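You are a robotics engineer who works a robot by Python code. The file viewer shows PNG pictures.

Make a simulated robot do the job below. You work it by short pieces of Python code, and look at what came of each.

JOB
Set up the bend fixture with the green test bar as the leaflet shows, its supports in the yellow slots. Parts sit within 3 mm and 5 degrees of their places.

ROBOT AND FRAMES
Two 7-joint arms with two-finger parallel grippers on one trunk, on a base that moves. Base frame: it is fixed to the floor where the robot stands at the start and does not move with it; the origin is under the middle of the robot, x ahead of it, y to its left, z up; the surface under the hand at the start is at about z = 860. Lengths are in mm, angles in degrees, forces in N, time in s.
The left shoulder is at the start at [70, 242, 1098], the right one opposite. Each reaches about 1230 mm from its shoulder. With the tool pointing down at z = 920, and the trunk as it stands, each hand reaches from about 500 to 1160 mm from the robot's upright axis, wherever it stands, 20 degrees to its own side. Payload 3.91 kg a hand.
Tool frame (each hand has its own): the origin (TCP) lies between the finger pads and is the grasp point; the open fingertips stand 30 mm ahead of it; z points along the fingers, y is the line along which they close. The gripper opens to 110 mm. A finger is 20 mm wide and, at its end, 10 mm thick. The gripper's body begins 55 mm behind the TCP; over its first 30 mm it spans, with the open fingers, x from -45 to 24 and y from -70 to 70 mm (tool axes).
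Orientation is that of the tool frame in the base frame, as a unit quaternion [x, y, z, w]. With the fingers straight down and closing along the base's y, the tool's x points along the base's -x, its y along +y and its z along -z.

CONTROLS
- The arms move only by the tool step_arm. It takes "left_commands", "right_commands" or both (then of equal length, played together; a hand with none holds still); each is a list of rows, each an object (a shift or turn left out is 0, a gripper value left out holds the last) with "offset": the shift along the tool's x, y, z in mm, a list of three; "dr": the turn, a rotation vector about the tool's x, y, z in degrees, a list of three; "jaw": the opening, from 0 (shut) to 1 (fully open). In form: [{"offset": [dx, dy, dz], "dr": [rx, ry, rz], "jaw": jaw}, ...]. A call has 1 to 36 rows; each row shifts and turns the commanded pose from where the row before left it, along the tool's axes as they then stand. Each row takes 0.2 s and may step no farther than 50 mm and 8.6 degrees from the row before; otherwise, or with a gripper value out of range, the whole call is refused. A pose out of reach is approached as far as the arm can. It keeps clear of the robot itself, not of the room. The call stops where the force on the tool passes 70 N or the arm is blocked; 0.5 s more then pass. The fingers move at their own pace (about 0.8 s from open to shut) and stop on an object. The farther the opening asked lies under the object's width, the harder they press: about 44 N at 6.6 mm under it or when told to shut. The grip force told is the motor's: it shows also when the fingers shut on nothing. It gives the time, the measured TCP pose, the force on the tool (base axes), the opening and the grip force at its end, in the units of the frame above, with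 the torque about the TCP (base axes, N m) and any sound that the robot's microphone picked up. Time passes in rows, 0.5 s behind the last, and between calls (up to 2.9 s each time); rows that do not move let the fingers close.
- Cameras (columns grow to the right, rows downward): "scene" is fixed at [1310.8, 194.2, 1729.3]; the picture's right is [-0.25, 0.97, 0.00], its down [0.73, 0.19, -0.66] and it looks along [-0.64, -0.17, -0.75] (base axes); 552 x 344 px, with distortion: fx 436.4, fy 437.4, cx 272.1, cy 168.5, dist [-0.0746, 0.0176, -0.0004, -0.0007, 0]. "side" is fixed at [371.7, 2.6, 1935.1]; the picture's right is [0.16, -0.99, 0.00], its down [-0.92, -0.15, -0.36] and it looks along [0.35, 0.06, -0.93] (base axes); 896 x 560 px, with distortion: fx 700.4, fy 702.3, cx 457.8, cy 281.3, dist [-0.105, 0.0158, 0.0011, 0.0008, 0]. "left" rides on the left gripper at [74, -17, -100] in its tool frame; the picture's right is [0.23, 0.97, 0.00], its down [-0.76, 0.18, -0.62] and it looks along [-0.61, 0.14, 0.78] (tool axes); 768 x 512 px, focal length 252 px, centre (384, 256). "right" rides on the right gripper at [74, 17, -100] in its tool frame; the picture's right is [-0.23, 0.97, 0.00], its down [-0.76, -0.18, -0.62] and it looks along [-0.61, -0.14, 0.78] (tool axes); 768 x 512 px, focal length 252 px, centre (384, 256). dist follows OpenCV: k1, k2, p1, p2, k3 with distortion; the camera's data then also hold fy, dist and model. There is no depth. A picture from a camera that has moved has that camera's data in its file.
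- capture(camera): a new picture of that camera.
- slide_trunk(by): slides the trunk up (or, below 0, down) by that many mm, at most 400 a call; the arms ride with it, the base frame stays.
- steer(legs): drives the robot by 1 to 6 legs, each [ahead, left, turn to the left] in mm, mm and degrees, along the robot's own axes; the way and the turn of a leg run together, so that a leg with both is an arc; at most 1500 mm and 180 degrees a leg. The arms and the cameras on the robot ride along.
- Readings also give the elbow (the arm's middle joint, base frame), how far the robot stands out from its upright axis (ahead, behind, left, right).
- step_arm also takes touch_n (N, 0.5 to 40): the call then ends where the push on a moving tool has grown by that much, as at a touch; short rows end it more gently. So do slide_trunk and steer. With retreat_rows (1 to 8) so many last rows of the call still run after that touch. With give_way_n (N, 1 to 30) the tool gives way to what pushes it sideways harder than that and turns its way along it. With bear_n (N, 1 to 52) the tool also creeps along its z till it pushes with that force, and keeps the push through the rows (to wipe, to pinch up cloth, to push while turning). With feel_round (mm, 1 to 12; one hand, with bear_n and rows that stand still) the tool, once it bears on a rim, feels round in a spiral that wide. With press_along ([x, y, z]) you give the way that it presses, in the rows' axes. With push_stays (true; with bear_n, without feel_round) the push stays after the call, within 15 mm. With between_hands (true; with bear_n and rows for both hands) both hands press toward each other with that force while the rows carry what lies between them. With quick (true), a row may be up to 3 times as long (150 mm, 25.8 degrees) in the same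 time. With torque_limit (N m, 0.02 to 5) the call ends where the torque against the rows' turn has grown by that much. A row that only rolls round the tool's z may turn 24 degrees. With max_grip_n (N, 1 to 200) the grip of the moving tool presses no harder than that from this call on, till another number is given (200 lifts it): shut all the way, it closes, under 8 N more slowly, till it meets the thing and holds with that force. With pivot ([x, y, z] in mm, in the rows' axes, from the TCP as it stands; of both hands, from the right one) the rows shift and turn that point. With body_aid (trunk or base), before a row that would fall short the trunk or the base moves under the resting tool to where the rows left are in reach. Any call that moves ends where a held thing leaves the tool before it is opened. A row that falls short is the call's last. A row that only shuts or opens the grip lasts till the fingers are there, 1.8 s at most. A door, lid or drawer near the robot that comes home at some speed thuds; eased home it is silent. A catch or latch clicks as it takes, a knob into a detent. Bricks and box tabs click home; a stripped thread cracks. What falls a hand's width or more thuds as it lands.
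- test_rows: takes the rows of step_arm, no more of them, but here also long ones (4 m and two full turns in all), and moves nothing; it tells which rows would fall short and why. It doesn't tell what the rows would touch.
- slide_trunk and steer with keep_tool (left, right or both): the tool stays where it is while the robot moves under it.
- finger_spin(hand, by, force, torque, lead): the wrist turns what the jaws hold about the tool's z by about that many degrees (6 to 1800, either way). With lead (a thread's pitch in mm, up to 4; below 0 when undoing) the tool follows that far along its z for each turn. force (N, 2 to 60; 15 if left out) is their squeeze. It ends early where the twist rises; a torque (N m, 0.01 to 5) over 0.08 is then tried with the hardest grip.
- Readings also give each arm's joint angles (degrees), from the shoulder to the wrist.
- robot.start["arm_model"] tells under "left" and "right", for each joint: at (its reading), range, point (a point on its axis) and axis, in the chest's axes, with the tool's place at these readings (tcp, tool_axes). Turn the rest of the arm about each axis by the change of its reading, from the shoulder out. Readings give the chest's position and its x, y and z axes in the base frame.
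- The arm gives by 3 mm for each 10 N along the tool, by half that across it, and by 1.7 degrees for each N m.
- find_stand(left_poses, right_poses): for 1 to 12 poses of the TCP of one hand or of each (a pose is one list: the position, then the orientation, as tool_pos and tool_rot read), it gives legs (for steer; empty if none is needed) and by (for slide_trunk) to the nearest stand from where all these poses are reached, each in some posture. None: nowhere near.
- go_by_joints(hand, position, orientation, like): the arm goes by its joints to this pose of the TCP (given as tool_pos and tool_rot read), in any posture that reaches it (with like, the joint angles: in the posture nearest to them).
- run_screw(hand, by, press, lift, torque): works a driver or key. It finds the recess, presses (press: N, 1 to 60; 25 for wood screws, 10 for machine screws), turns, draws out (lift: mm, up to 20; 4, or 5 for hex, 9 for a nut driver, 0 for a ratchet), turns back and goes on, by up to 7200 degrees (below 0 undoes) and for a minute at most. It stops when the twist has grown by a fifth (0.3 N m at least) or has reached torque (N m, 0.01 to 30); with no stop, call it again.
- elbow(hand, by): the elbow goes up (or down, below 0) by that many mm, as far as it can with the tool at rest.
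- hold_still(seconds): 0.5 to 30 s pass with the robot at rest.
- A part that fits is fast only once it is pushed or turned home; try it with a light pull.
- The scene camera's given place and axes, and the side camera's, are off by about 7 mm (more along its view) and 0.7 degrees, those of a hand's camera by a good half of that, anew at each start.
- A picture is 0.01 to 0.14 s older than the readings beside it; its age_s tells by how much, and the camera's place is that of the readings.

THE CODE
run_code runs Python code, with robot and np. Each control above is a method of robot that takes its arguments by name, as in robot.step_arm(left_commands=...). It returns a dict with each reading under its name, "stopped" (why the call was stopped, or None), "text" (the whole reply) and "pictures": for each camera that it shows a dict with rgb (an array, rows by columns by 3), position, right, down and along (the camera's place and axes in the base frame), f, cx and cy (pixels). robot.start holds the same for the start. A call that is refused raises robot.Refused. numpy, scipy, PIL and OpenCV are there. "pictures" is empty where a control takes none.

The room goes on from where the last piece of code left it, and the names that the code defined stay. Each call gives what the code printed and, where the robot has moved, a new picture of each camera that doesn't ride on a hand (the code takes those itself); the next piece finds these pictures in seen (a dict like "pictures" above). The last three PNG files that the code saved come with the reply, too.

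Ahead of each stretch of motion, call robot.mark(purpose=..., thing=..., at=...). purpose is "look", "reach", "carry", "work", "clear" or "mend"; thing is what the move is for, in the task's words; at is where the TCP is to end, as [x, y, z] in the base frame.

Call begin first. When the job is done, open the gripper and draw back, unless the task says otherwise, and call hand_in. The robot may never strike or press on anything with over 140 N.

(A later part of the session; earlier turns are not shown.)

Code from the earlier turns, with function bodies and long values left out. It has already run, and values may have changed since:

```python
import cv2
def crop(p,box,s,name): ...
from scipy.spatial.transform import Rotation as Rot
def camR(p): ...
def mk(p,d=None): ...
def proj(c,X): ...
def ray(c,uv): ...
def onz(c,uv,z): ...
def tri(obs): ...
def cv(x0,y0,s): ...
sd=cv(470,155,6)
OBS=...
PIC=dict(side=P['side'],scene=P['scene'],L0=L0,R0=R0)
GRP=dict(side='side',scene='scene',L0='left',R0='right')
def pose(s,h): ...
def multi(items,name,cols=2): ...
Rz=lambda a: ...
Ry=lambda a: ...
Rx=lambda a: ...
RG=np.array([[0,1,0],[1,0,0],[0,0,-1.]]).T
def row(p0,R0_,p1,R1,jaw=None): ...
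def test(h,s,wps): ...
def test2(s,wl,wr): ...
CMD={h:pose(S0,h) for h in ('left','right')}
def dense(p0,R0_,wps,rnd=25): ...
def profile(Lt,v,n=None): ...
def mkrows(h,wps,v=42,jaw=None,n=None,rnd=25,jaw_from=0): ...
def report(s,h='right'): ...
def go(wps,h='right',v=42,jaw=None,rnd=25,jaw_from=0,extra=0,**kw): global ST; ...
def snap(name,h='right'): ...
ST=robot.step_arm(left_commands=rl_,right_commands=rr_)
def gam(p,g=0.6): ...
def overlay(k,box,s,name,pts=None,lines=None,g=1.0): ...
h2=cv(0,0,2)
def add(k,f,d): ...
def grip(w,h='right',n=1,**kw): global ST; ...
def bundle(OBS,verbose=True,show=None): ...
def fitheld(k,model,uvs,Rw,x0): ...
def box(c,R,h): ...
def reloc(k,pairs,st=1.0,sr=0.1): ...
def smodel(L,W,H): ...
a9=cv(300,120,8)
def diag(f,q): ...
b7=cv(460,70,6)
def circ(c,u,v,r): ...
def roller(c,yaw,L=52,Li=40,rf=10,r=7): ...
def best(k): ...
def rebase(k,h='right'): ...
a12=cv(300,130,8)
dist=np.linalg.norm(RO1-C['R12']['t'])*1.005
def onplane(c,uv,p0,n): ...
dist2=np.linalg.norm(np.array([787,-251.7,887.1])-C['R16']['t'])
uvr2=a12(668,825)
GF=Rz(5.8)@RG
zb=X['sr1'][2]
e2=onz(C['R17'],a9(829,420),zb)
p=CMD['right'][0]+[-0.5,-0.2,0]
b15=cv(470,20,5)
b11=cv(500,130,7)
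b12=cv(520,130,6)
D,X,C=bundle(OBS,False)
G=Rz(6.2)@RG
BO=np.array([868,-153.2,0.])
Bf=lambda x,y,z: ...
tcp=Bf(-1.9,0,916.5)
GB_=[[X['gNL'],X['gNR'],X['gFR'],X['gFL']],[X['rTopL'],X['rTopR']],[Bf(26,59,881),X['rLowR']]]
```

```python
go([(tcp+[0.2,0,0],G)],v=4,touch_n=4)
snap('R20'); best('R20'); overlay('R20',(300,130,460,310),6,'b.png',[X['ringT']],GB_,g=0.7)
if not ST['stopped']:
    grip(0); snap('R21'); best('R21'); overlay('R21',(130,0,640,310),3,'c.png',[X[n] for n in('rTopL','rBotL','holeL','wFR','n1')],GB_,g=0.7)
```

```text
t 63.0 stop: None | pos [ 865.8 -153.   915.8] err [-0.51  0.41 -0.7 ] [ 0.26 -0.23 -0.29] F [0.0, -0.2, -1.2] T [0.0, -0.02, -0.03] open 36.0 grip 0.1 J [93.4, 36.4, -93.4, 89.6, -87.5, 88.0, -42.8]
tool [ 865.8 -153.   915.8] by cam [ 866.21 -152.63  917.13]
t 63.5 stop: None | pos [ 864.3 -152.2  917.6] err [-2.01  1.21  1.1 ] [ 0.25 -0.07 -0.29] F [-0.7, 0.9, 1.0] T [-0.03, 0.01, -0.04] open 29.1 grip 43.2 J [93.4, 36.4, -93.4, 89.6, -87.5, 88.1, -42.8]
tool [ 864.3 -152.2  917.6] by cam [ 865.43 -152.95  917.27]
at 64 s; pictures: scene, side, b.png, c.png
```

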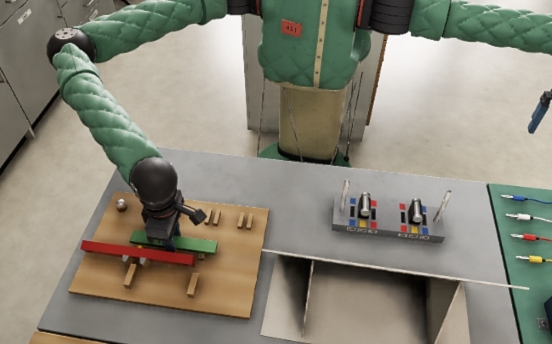

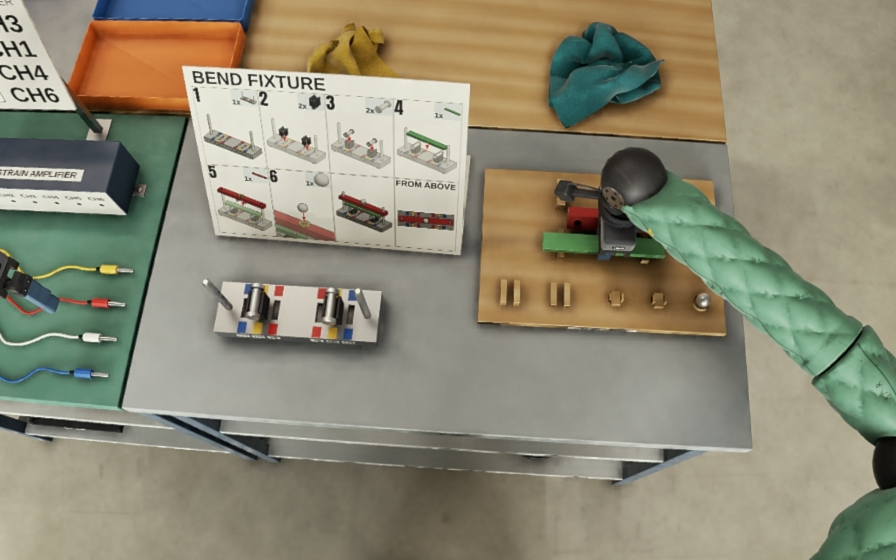

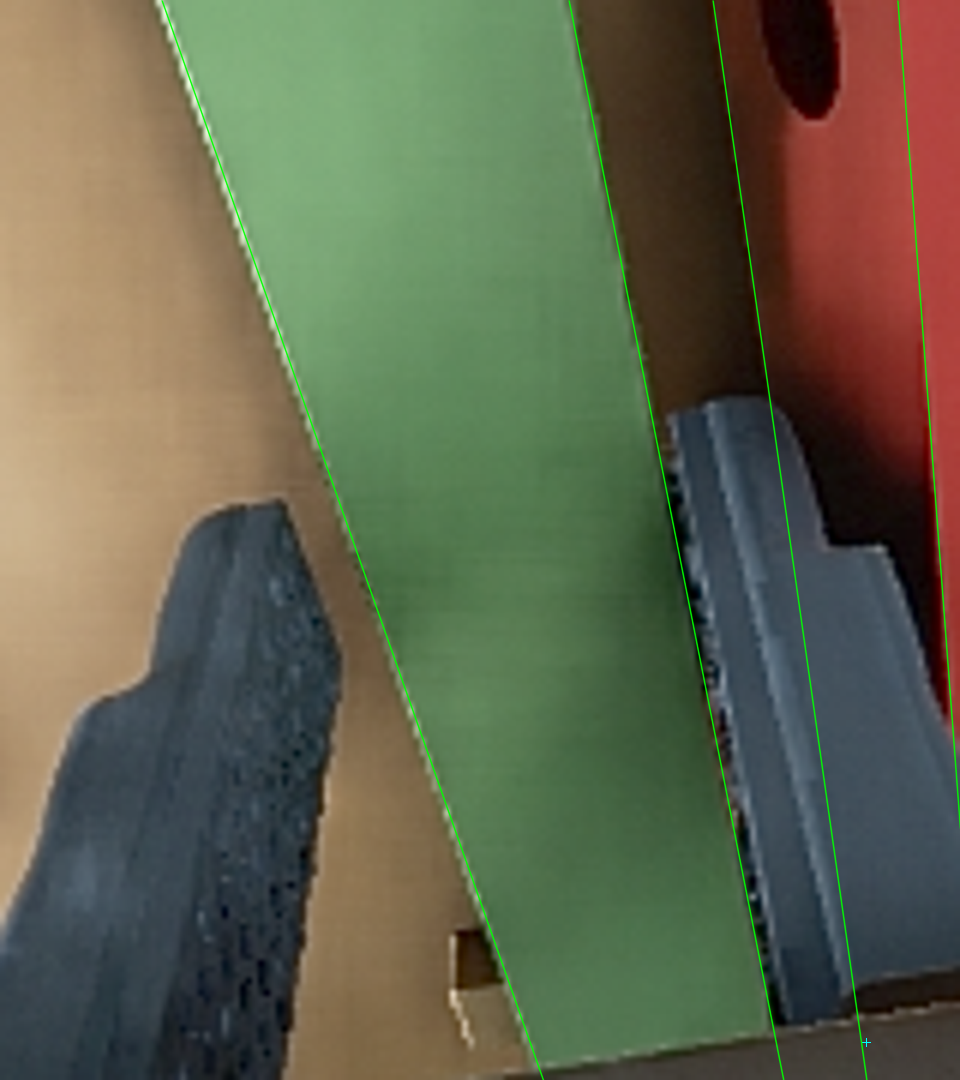

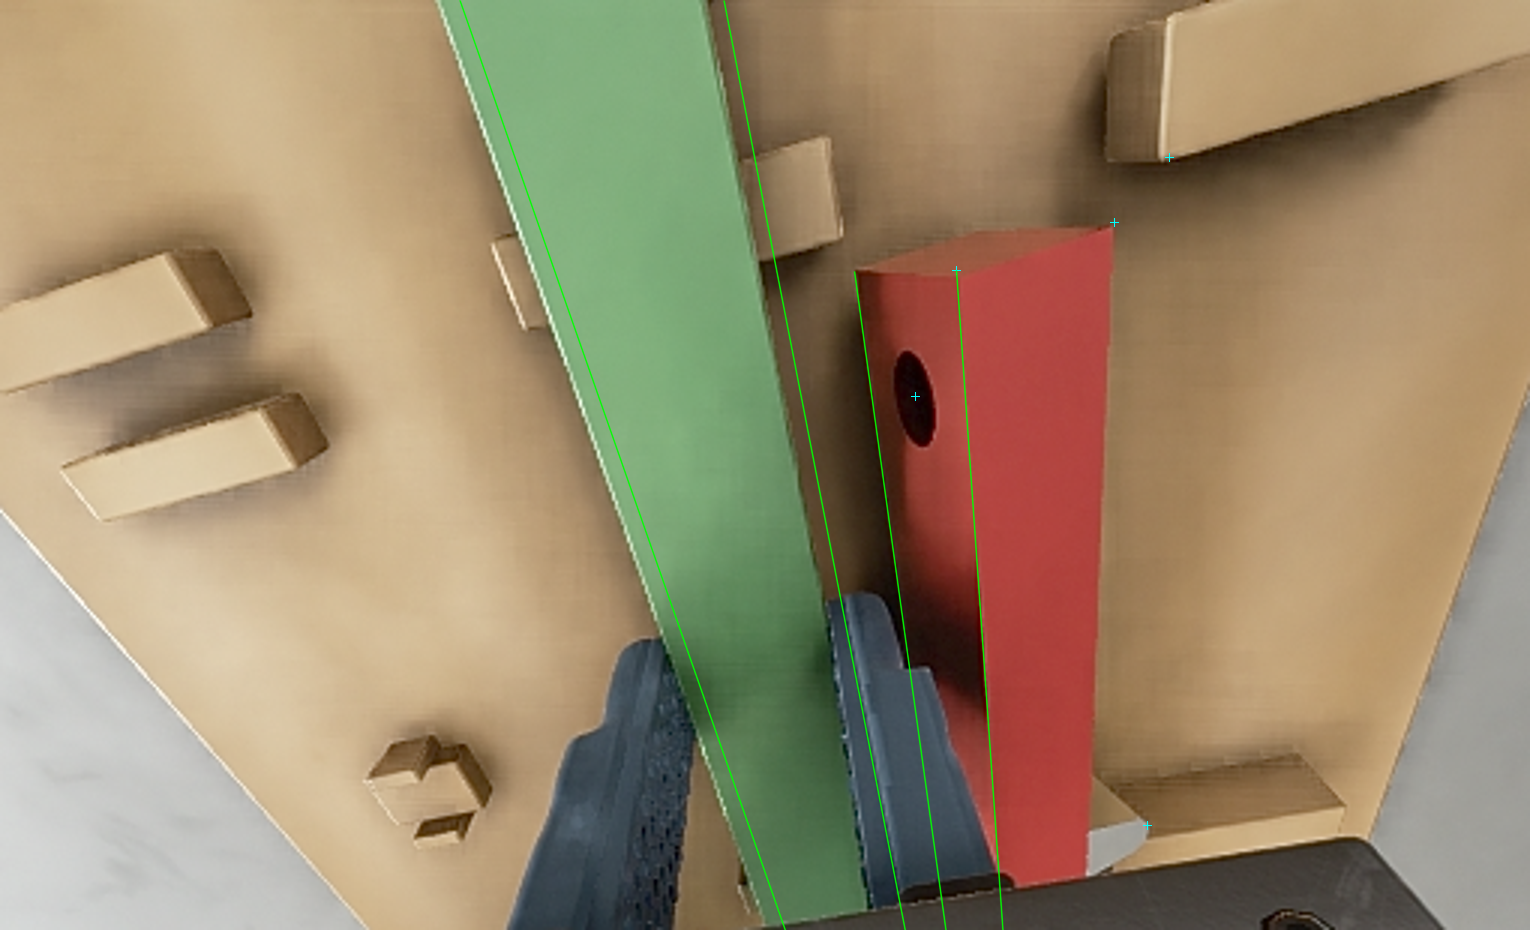

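```python
b21=cv(130,0,3)
reloc('R21',[('holeL',b21(915,399)),('wFR',b21(1165,162)),('rBotL',b21(1114,227)),('rTopL',b21(957,276)),('n1',b21(1148,830))])
barc=Rz(0)@(np.mean([X[n] for n in('gFL','gNL','gFR','gNR')],0)+Rz(6.2)@[-2.3,0,0]); print(barc)
bar_cam=C['R21']['R'].T@(barc-C['R21']['t']); barR=C['R21']['R'].T@Rz(6.15)
FC=np.mean([X[n] for n in('y1n','y1f','y2n','y2f','b1n','b1f','b2n','b2f')],0); print(FC,(X['p1']+X['p2'])/2)
robot.mark(purpose='carry',thing='green test bar',at=[672.6,313,966])
p=CMD['right'][0]; GF=Rz(5.85)@RG
go([(p+[-1,0,50],G),([750,0,1066],GF),([672.3,312.5,1066],GF),([672.3,312.5,1044],GF)],v=40,rnd=30,extra=2)
snap('R22'); best('R22'); snap('L22','left')
overlay('R22',(200,0,560,320),4,'c.png',[X[n] for n in('y1n','y1f','y2n','y2f','b1n','b1f','b2n','b2f','r2n','r2f','p1','p2')],None,g=0.8)
overlay('L22',(0,80,300,300),5,'l.png',None,None)
```

```text
reloc R21 [ 0.03  0.34 -0.37] [0.09 0.01 0.04] res 0.9630012574135662
[ 865.83 -153.53  892.91]
[672.72 312.83 888.87] [ 672.53  312.66 1000.34]
t 67.7 stop: None | pos [ 672.2  313.8 1043.7] err [-0.1  1.3 -0.3] [ 0.09 -0.08  0.06] F [0.5, -0.2, -0.9] T [-0.03, -0.01, 0.0] open 29.1 grip 43.1 J [102.4, -1.6, -88.5, 84.7, -78.2, 91.8, -9.2]
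tool [ 672.2  313.8 1043.7] by cam [ 672.74  312.47 1046.78]
at 68 s; pictures: scene, side, c.png, l.png
```

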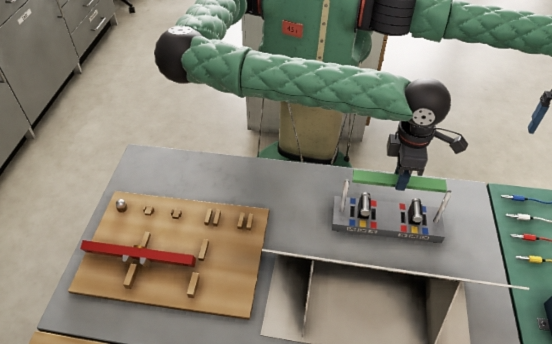

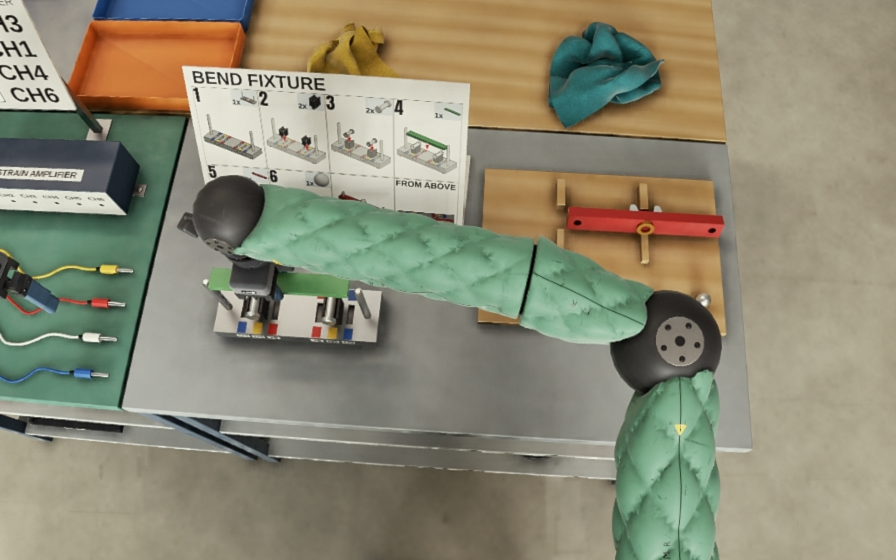

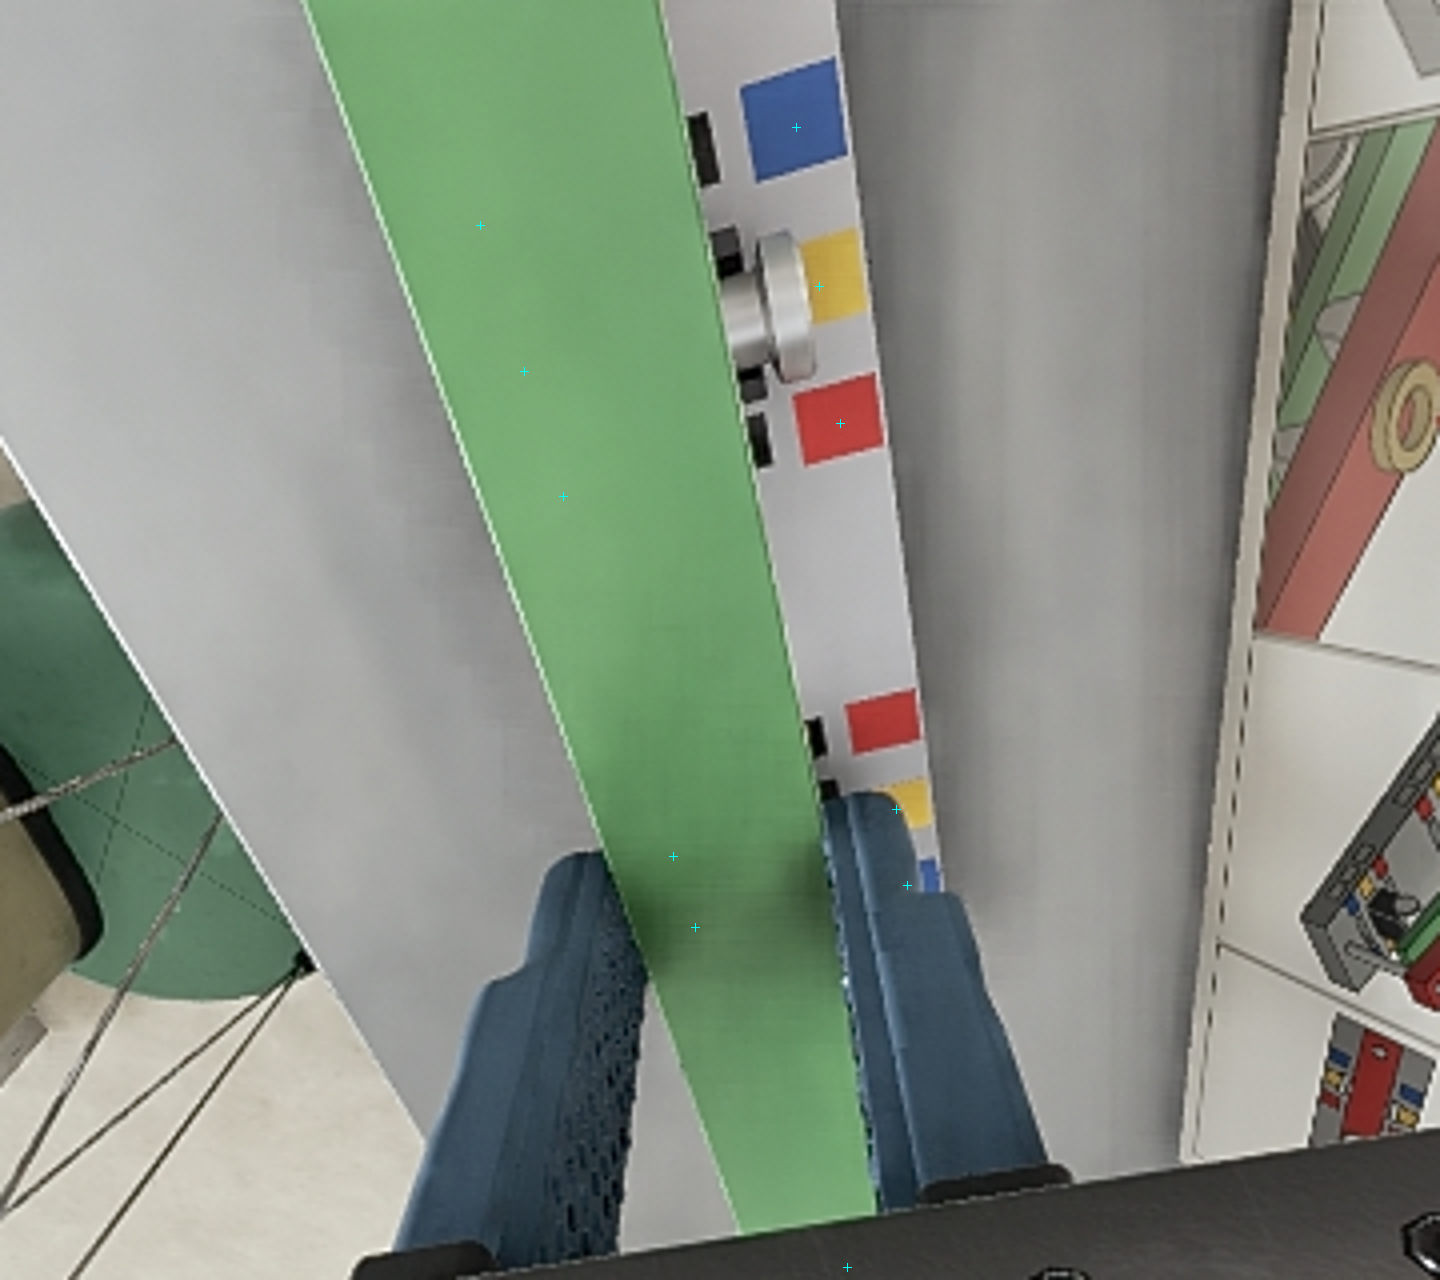

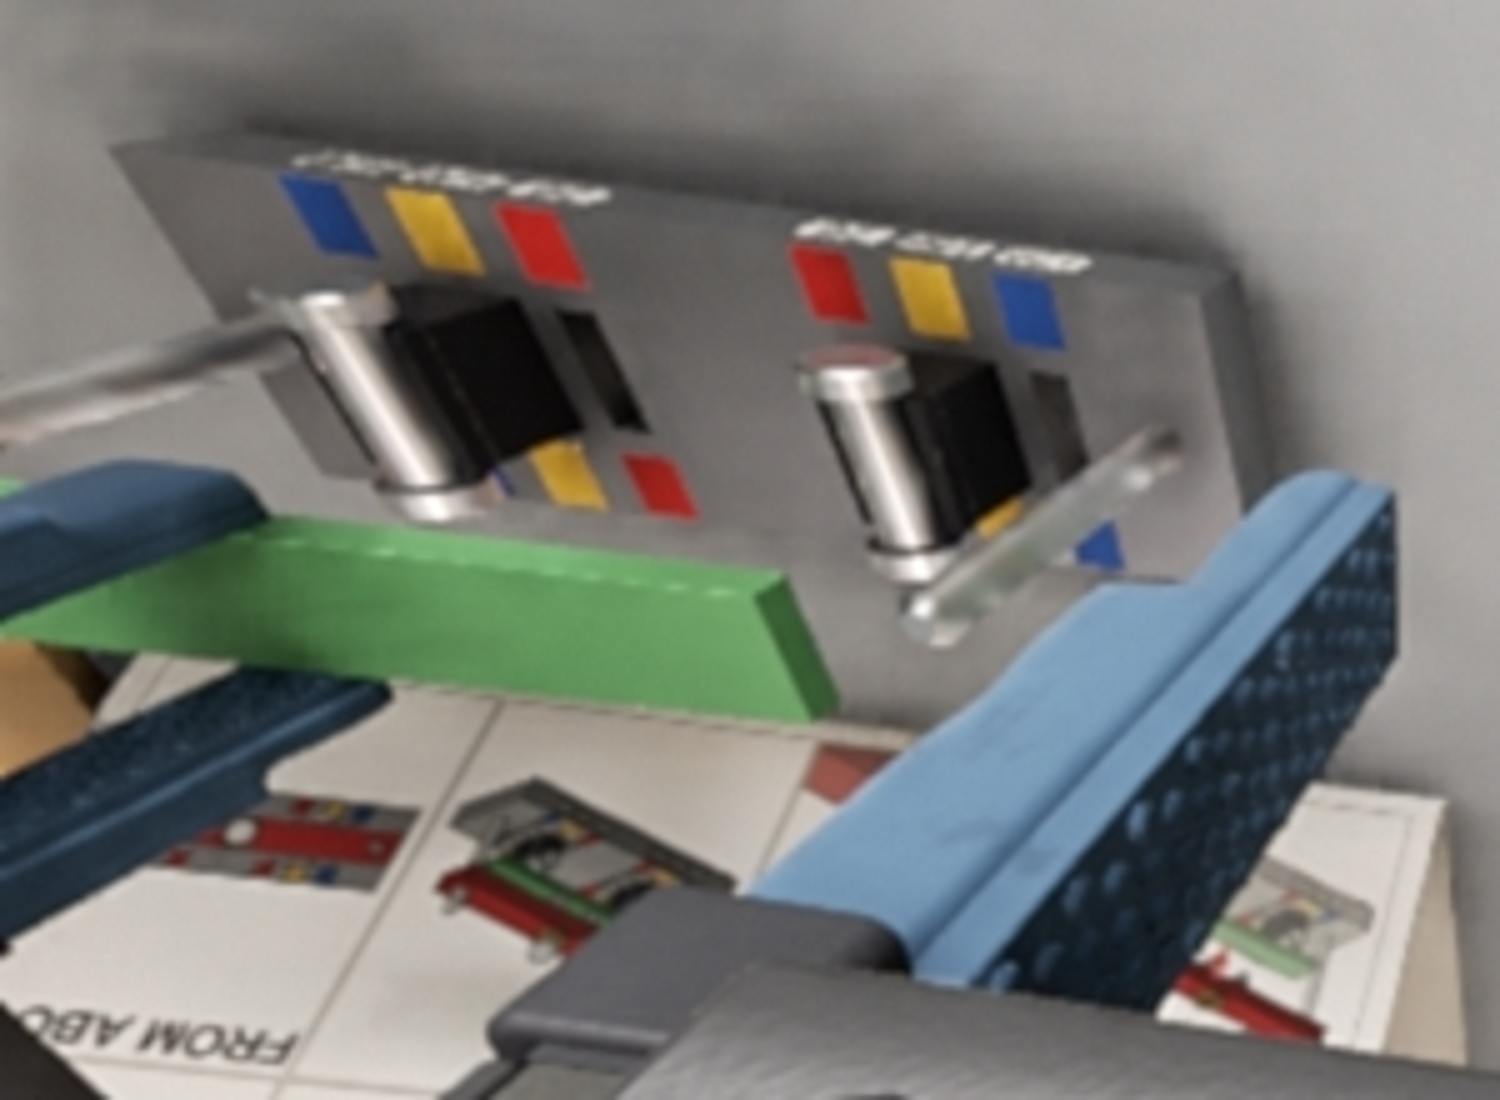

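```python
b22=cv(200,0,4); l22=cv(0,80,5)
reloc('R22',[('b2f',diag(b22,[(740,87),(836,56),(849,155),(756,184)])),('r2f',diag(b22,[(792,395),(876,372),(884,446),(804,467)])),('r1f',diag(b22,[(845,706),(916,689),(921,741),(853,756)]))])
bc=C['R22']['t']+C['R22']['R']@bar_cam; bR=C['R22']['R']@barR; print(bc,Rot.from_matrix(bR).as_rotvec(degrees=True))
reloc('L22',[('b1n',l22(328,215)),('y1n',l22(435,231)),('r1n',l22(542,247)),('r2n',l22(829,285)),('y2n',l22(930,299)),('b2n',l22(1030,312)),('r1f',l22(660,486))])
PIC['sd22']=seen['side'];GRP['sd22']='side';C['sd22']=mk(seen['side'],D['side'])
PIC['sc22']=seen['scene'];GRP['sc22']='scene';C['sc22']=mk(seen['scene'],D['scene'])
B=box(bc-[0,0,4.7],bR,np.array([14.7,100,4.7]))
overlay('L22',(100,160,220,250),10,'l.png',[X['p2']],B)
overlay('sd22',(190,250,390,350),7,'a.png',[X['p2'],X['p1']],B)
overlay('sc22',(330,150,470,230),10,'b.png',[X['p2'],X['p1']],B)
```

```text
reloc R22 [ 0.15 -0.54 -1.  ] [-0.01  0.    0.  ] res 0.31210493565023967
[ 673.32  311.4  1021.51] [0.06 0.03 6.26]
reloc L22 [ 0.39 -0.46  0.07] [-0.02 -0.   -0.03] res 0.33689436279451
at 68 s; pictures: l.png, a.png, b.png
```

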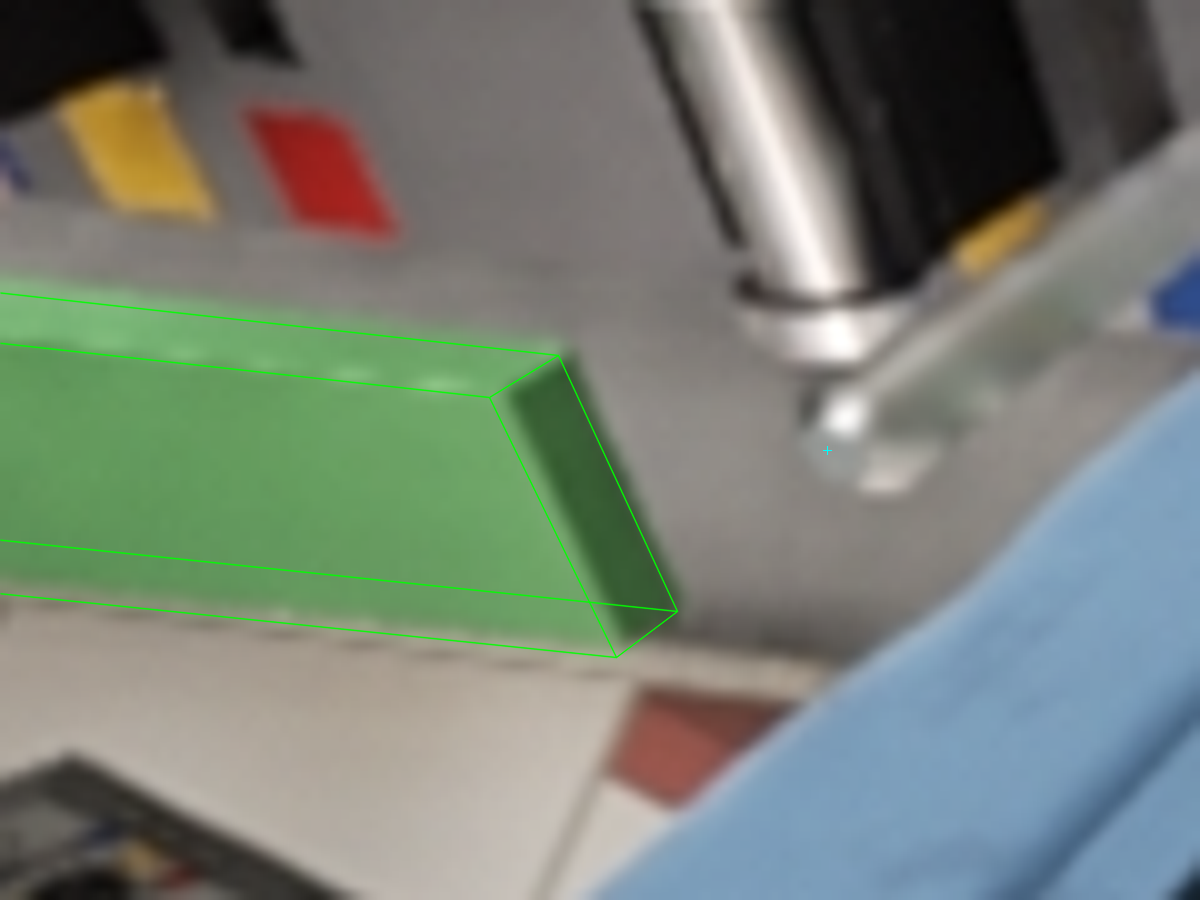

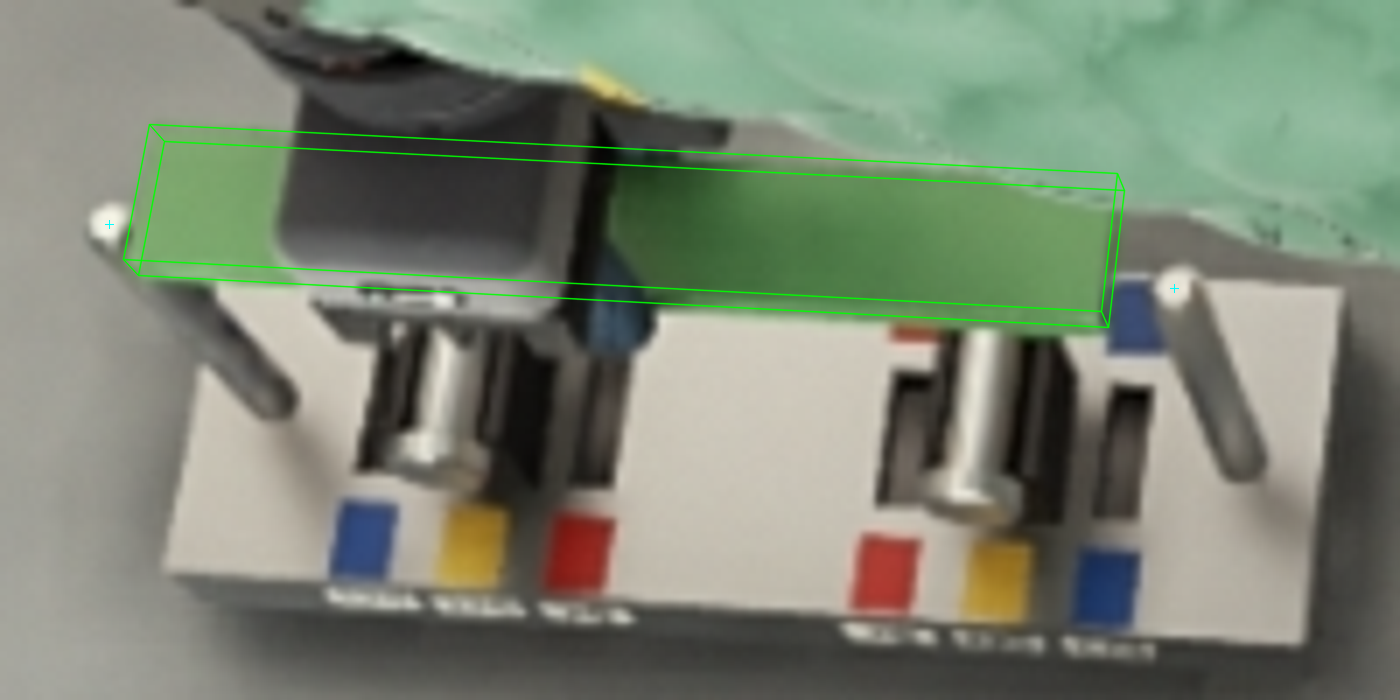

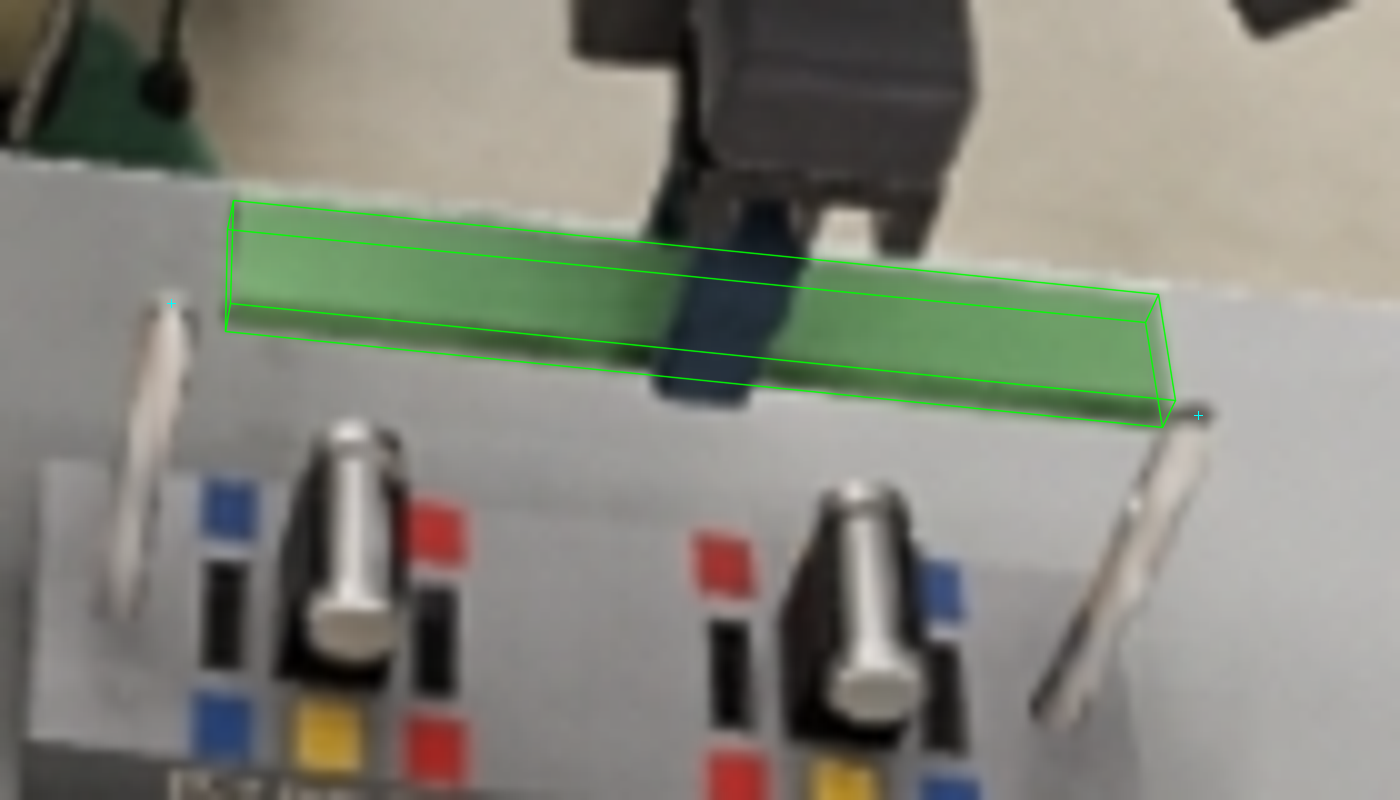

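```python
GF=Rz(5.7)@RG
go([([672.4,313.2,972],GF)],v=18)
go([([672.4,313.2,959],GF)],v=2.5,touch_n=4)
snap('R23'); best('R23'); snap('L23','left'); snap('sd23','side'); snap('sc23','scene'); C['L23']=C['L22']
B=box([672.6,312.8,936.7],Rz(5.8),np.array([14.7,100,4.7]))
overlay('L23',(0,110,260,230),6,'l.png',[X['p2']],B)
overlay('sd23',(190,250,390,350),7,'a.png',[X['p2'],X['p1']],B)
overlay('sc23',(330,160,470,240),10,'b.png',[X['p2'],X['p1']],B)
```

```text
t 69.4 stop: None | pos [672.9 312.8 972. ] err [ 0.5 -0.4  0. ] [ 0.08 -0.08  0.21] F [0.0, 0.7, -0.5] T [-0.01, 0.0, -0.02] open 29.1 grip 43.8 J [98.5, -1.5, -91.8, 86.3, -81.9, 88.1, -8.3]
t 71.3 stop: stopped in row 7 (right hand): the force on the tool changed by as much as was asked; the commanded pose now lies on the row's line, as far along as the tool got | pos [673.1 311.9 964.4] err [ 0.7 -1.3  5.4] [ 0.08 -0.08  0.21] F [0.8, -0.9, -0.5] T [-0.01, 0.01, 0.05] open 29.1 grip 44.0 J [98.1, -1.4, -92.1, 86.4, -82.3, 87.7, -8.4]
tool [673.1 311.9 964.4] by cam [672.54 312.87 964.68]
at 71 s; pictures: scene, side, l.png, a.png, b.png
```

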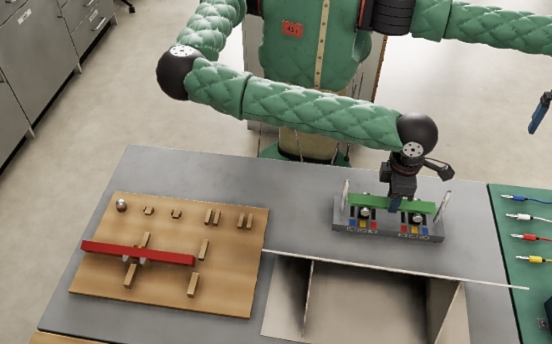

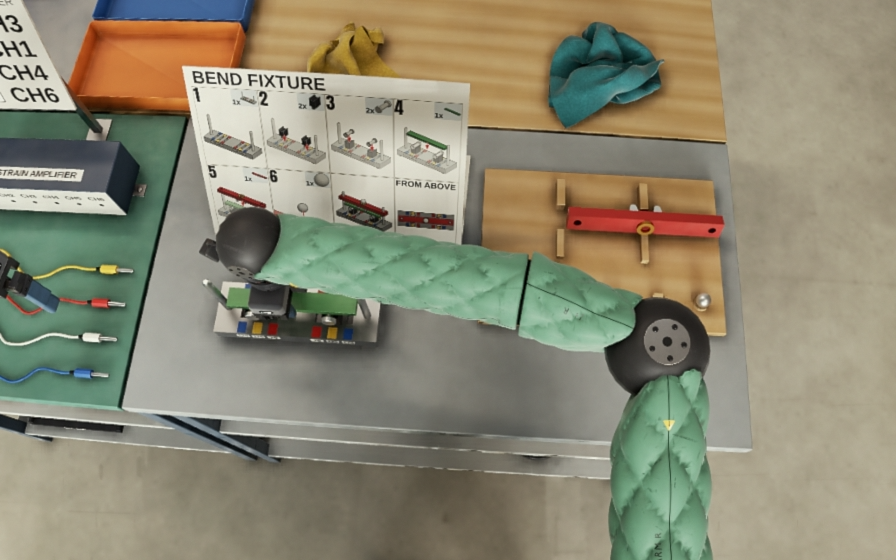

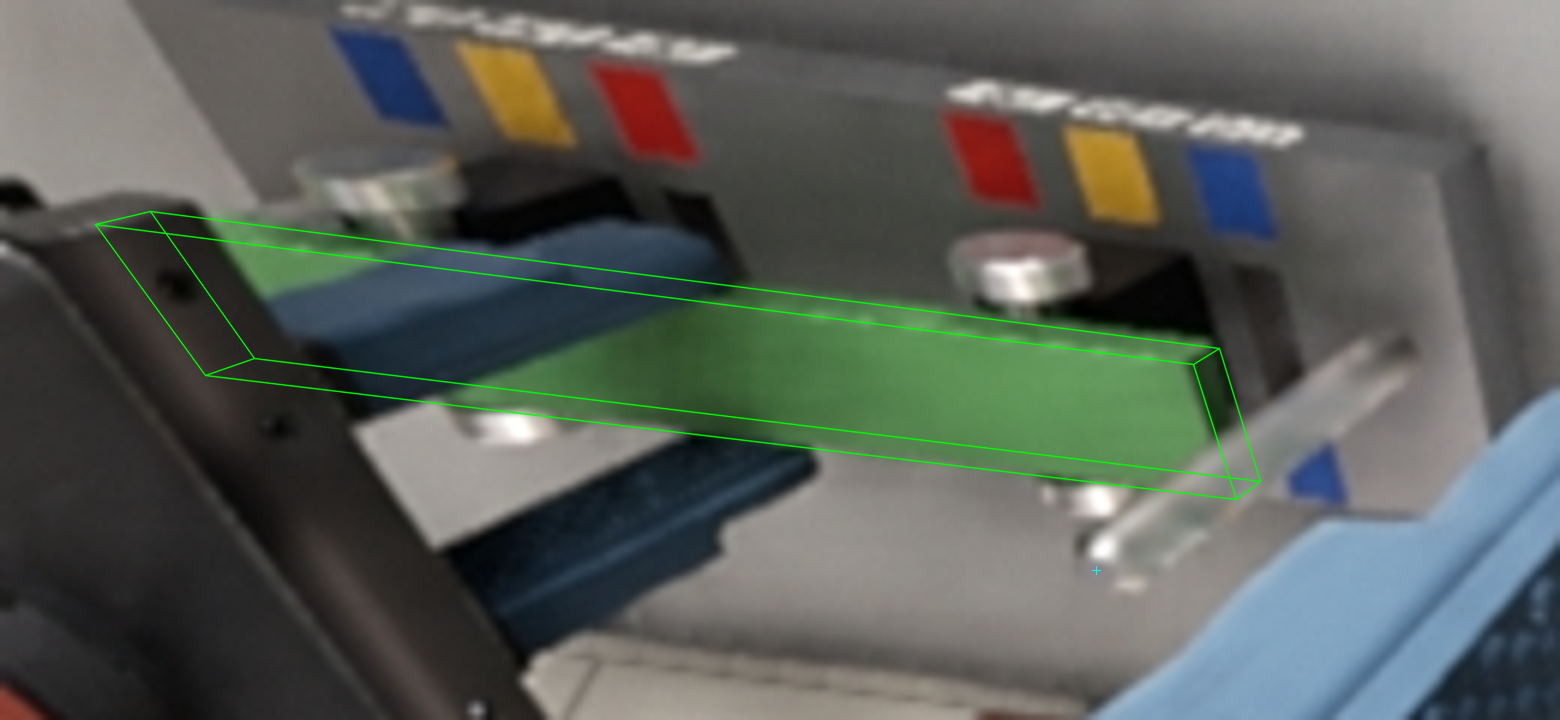

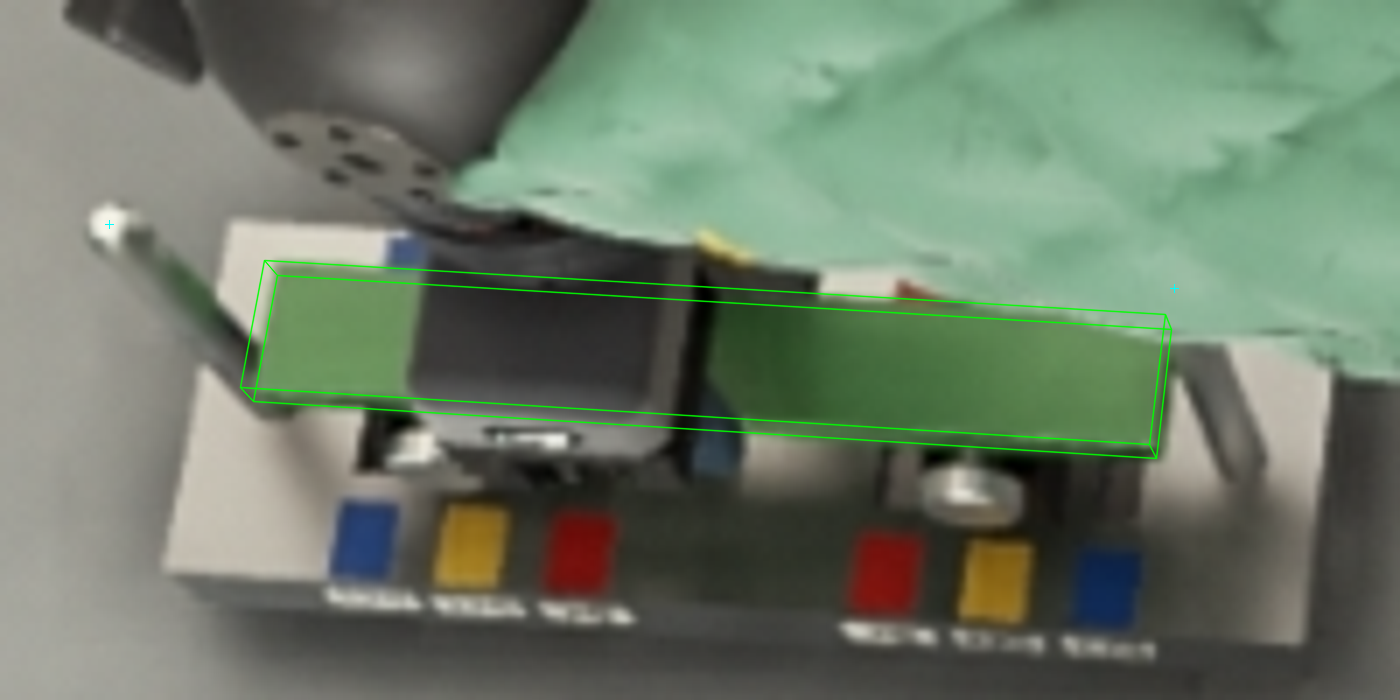

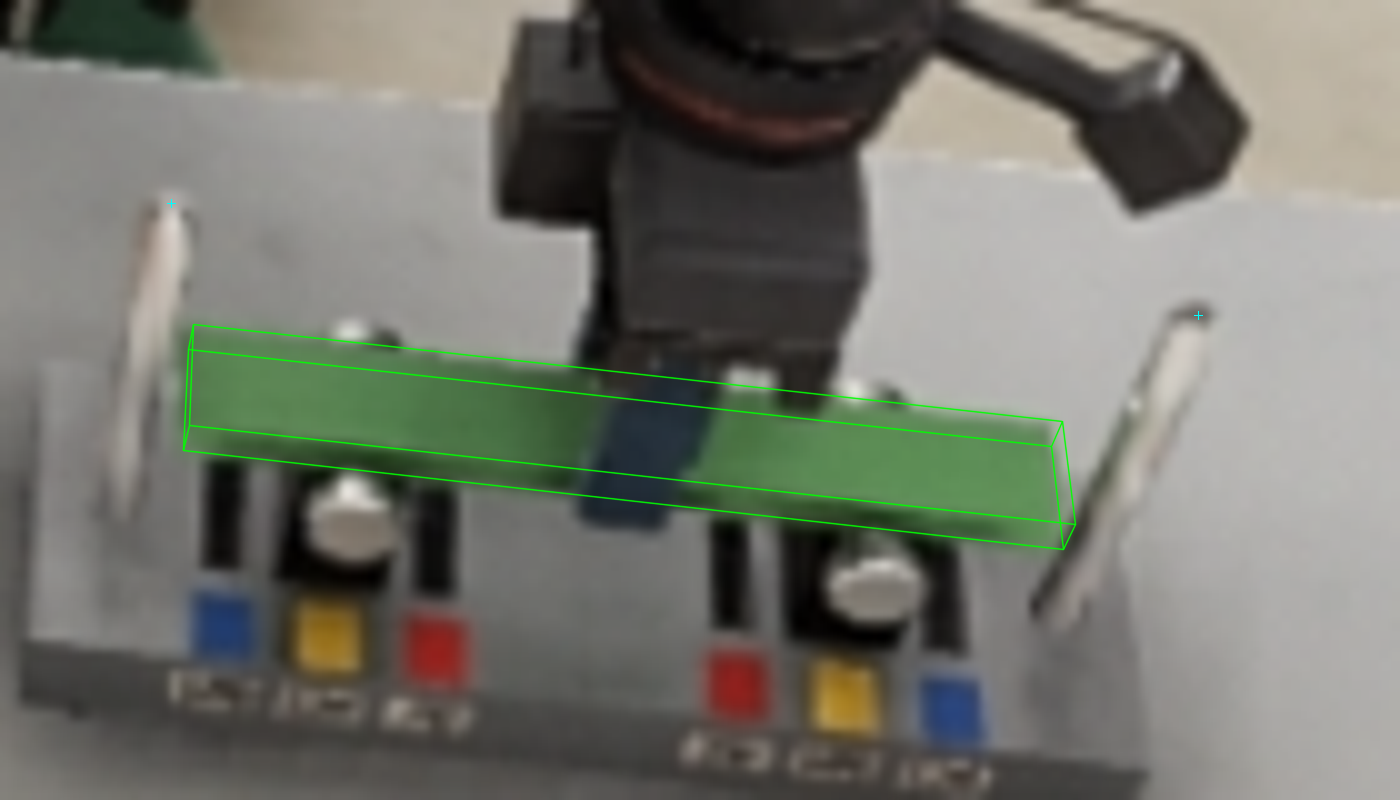

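```python
def blob(k,n,col,r=30):
    uv=proj(C[k],X[n])[0]; im=PIC[k]['rgb'].astype(float); R_,G_,B_=im[...,0],im[...,1],im[...,2]
    m={'r':(R_>1.6*G_)&(R_>1.6*B_),'b':(B_>1.35*R_)&(B_>1.2*G_),'y':(R_>1.5*B_)&(G_>1.3*B_)&(R_>G_)}[col].astype(np.uint8)
    n_,lab,st,cen=cv2.connectedComponentsWithStats(m); d=np.linalg.norm(cen+.5-uv,axis=1); d[0]=1e9; d[st[:,4]<12]=1e9; i=d.argmin()
    ys,xs=np.nonzero(lab==i); z=X[n][2]
    pts=np.array([onz(C[k],(x+.5,y+.5),z) for x,y in zip(xs,ys)]); w=(((pts-C[k]['t'])@C[k]['R'][:,2]))**3
    c=(pts*w[:,None]).sum(0)/w.sum(); q=(pts-c)@Rz(5.8)
    print(n,c-X[n],'size',np.ptp(q,axis=0)[:2]); return proj(C[k],c)[0]
overlay('R23',(200,0,560,320),4,'c.png',[X[n] for n in('y1n','y1f','y2n','y2f','r1n','r1f','r2n','r2f')],None,g=0.8)
pr=[(n,blob('R23',n,'r')) for n in('r2f','r2n')]
reloc('R23',pr)
bc=C['R23']['t']+C['R23']['R']@bar_cam; bR=C['R23']['R']@barR; print(bc,Rot.from_matrix(bR).as_rotvec(degrees=True),FC)
```

```text
r2f [-0.92  1.25  0.  ] size [17.92 13.92]
r2n [-3.54  0.98  0.  ] size [11.85 14.99]
reloc R23 [ 1.59 -1.85 -3.48] [-0.02  0.07  0.03] res 1.099257157908653
[674.75 310.32 937.02] [-0.04 -0.11  6.16] [672.72 312.83 888.87]
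at 71 s; pictures: c.png
```

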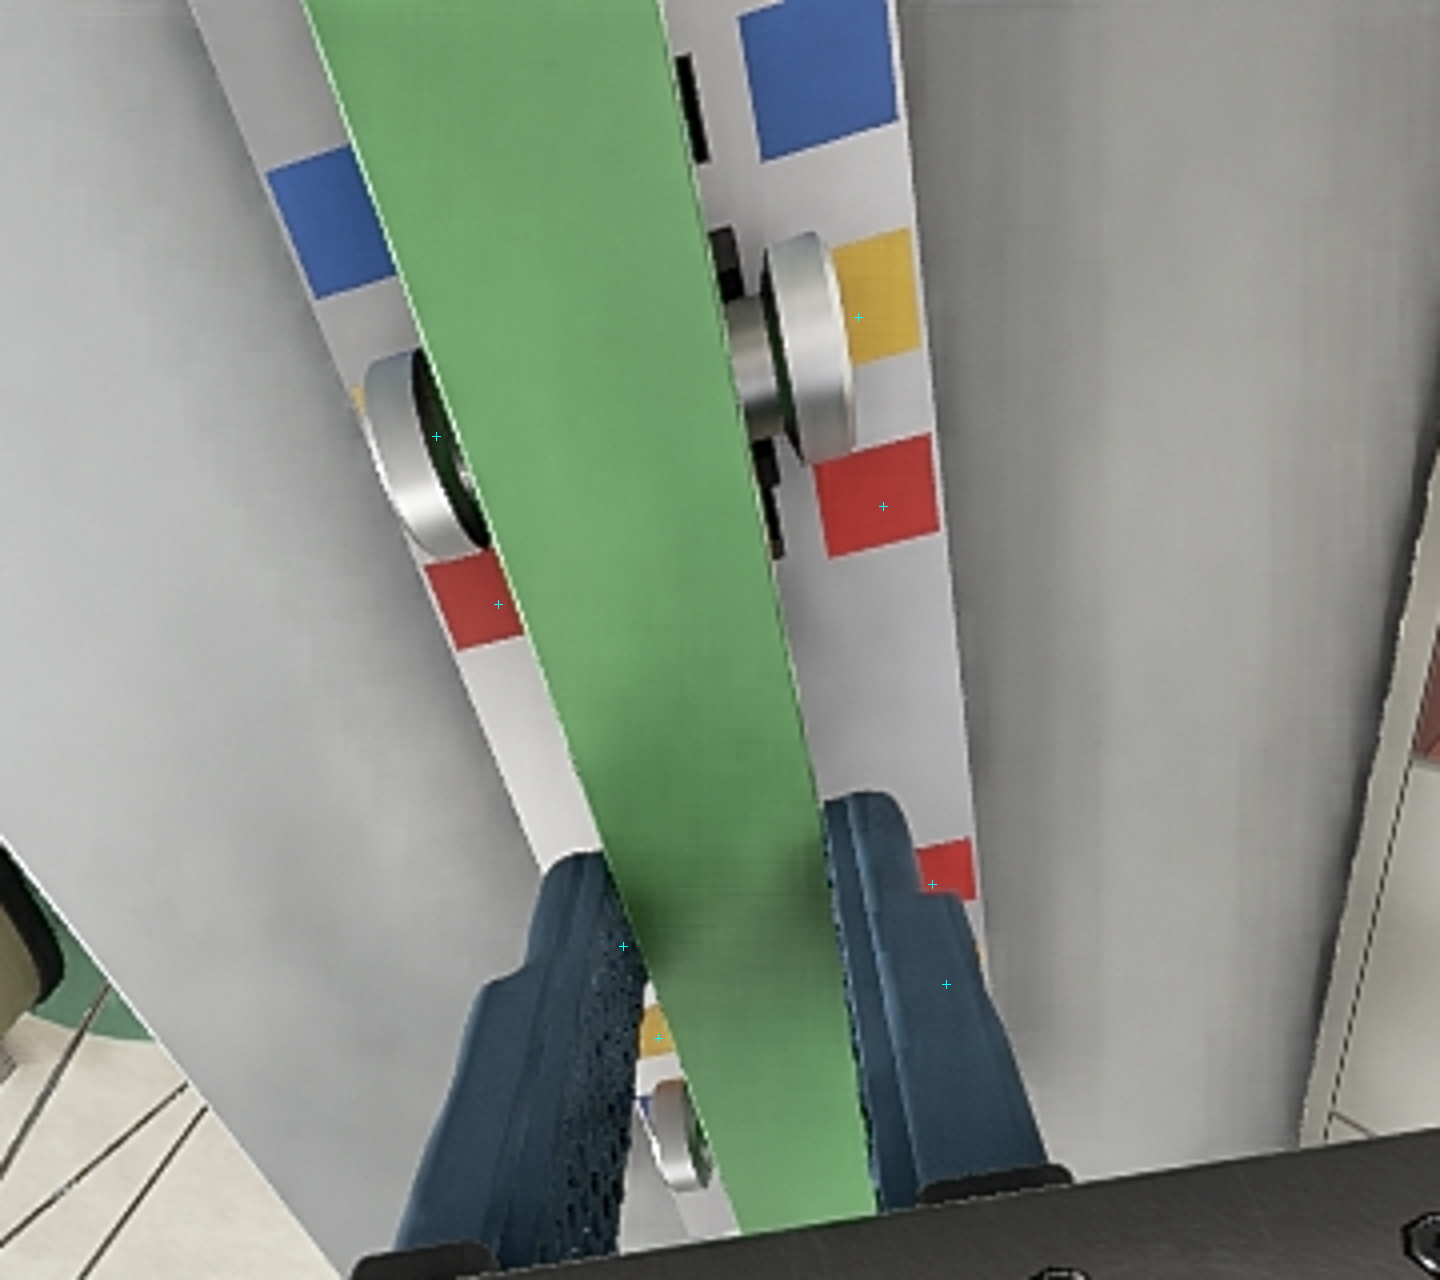

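```python
Ff=lambda x,y,z=0:FC+Rz(5.8)@np.array([x,y,z],float)
reloc('R23',[(Ff(41,78),b22(899,121)),(Ff(23,78),b22(761,163)),(Ff(23,92),b22(738,17)),(Ff(41,42),b22(931,432)),(Ff(41,28),b22(940,530)),(Ff(23,28),b22(829,560)),(Ff(-41,92),b22(265,172)),(Ff(-41,78),b22(316,301)),(Ff(-41,42),b22(424,566)),(Ff(-41,28),b22(459,652)),(Ff(41,-28),b22(971,837)),(Ff(41,-42),b22(976,898))])
bc=C['R23']['t']+C['R23']['R']@bar_cam; bR=C['R23']['R']@barR; print(bc,Rot.from_matrix(bR).as_rotvec(degrees=True),FC)
```

```text
reloc R23 [ 0.57 -1.07  0.36] [-0.05  0.05 -0.  ] res 0.36145611794307797
[673.69 311.03 940.91] [-0.06 -0.07  6.18] [672.72 312.83 888.87]
at 71 s; pictures: none, as the robot has not moved
```

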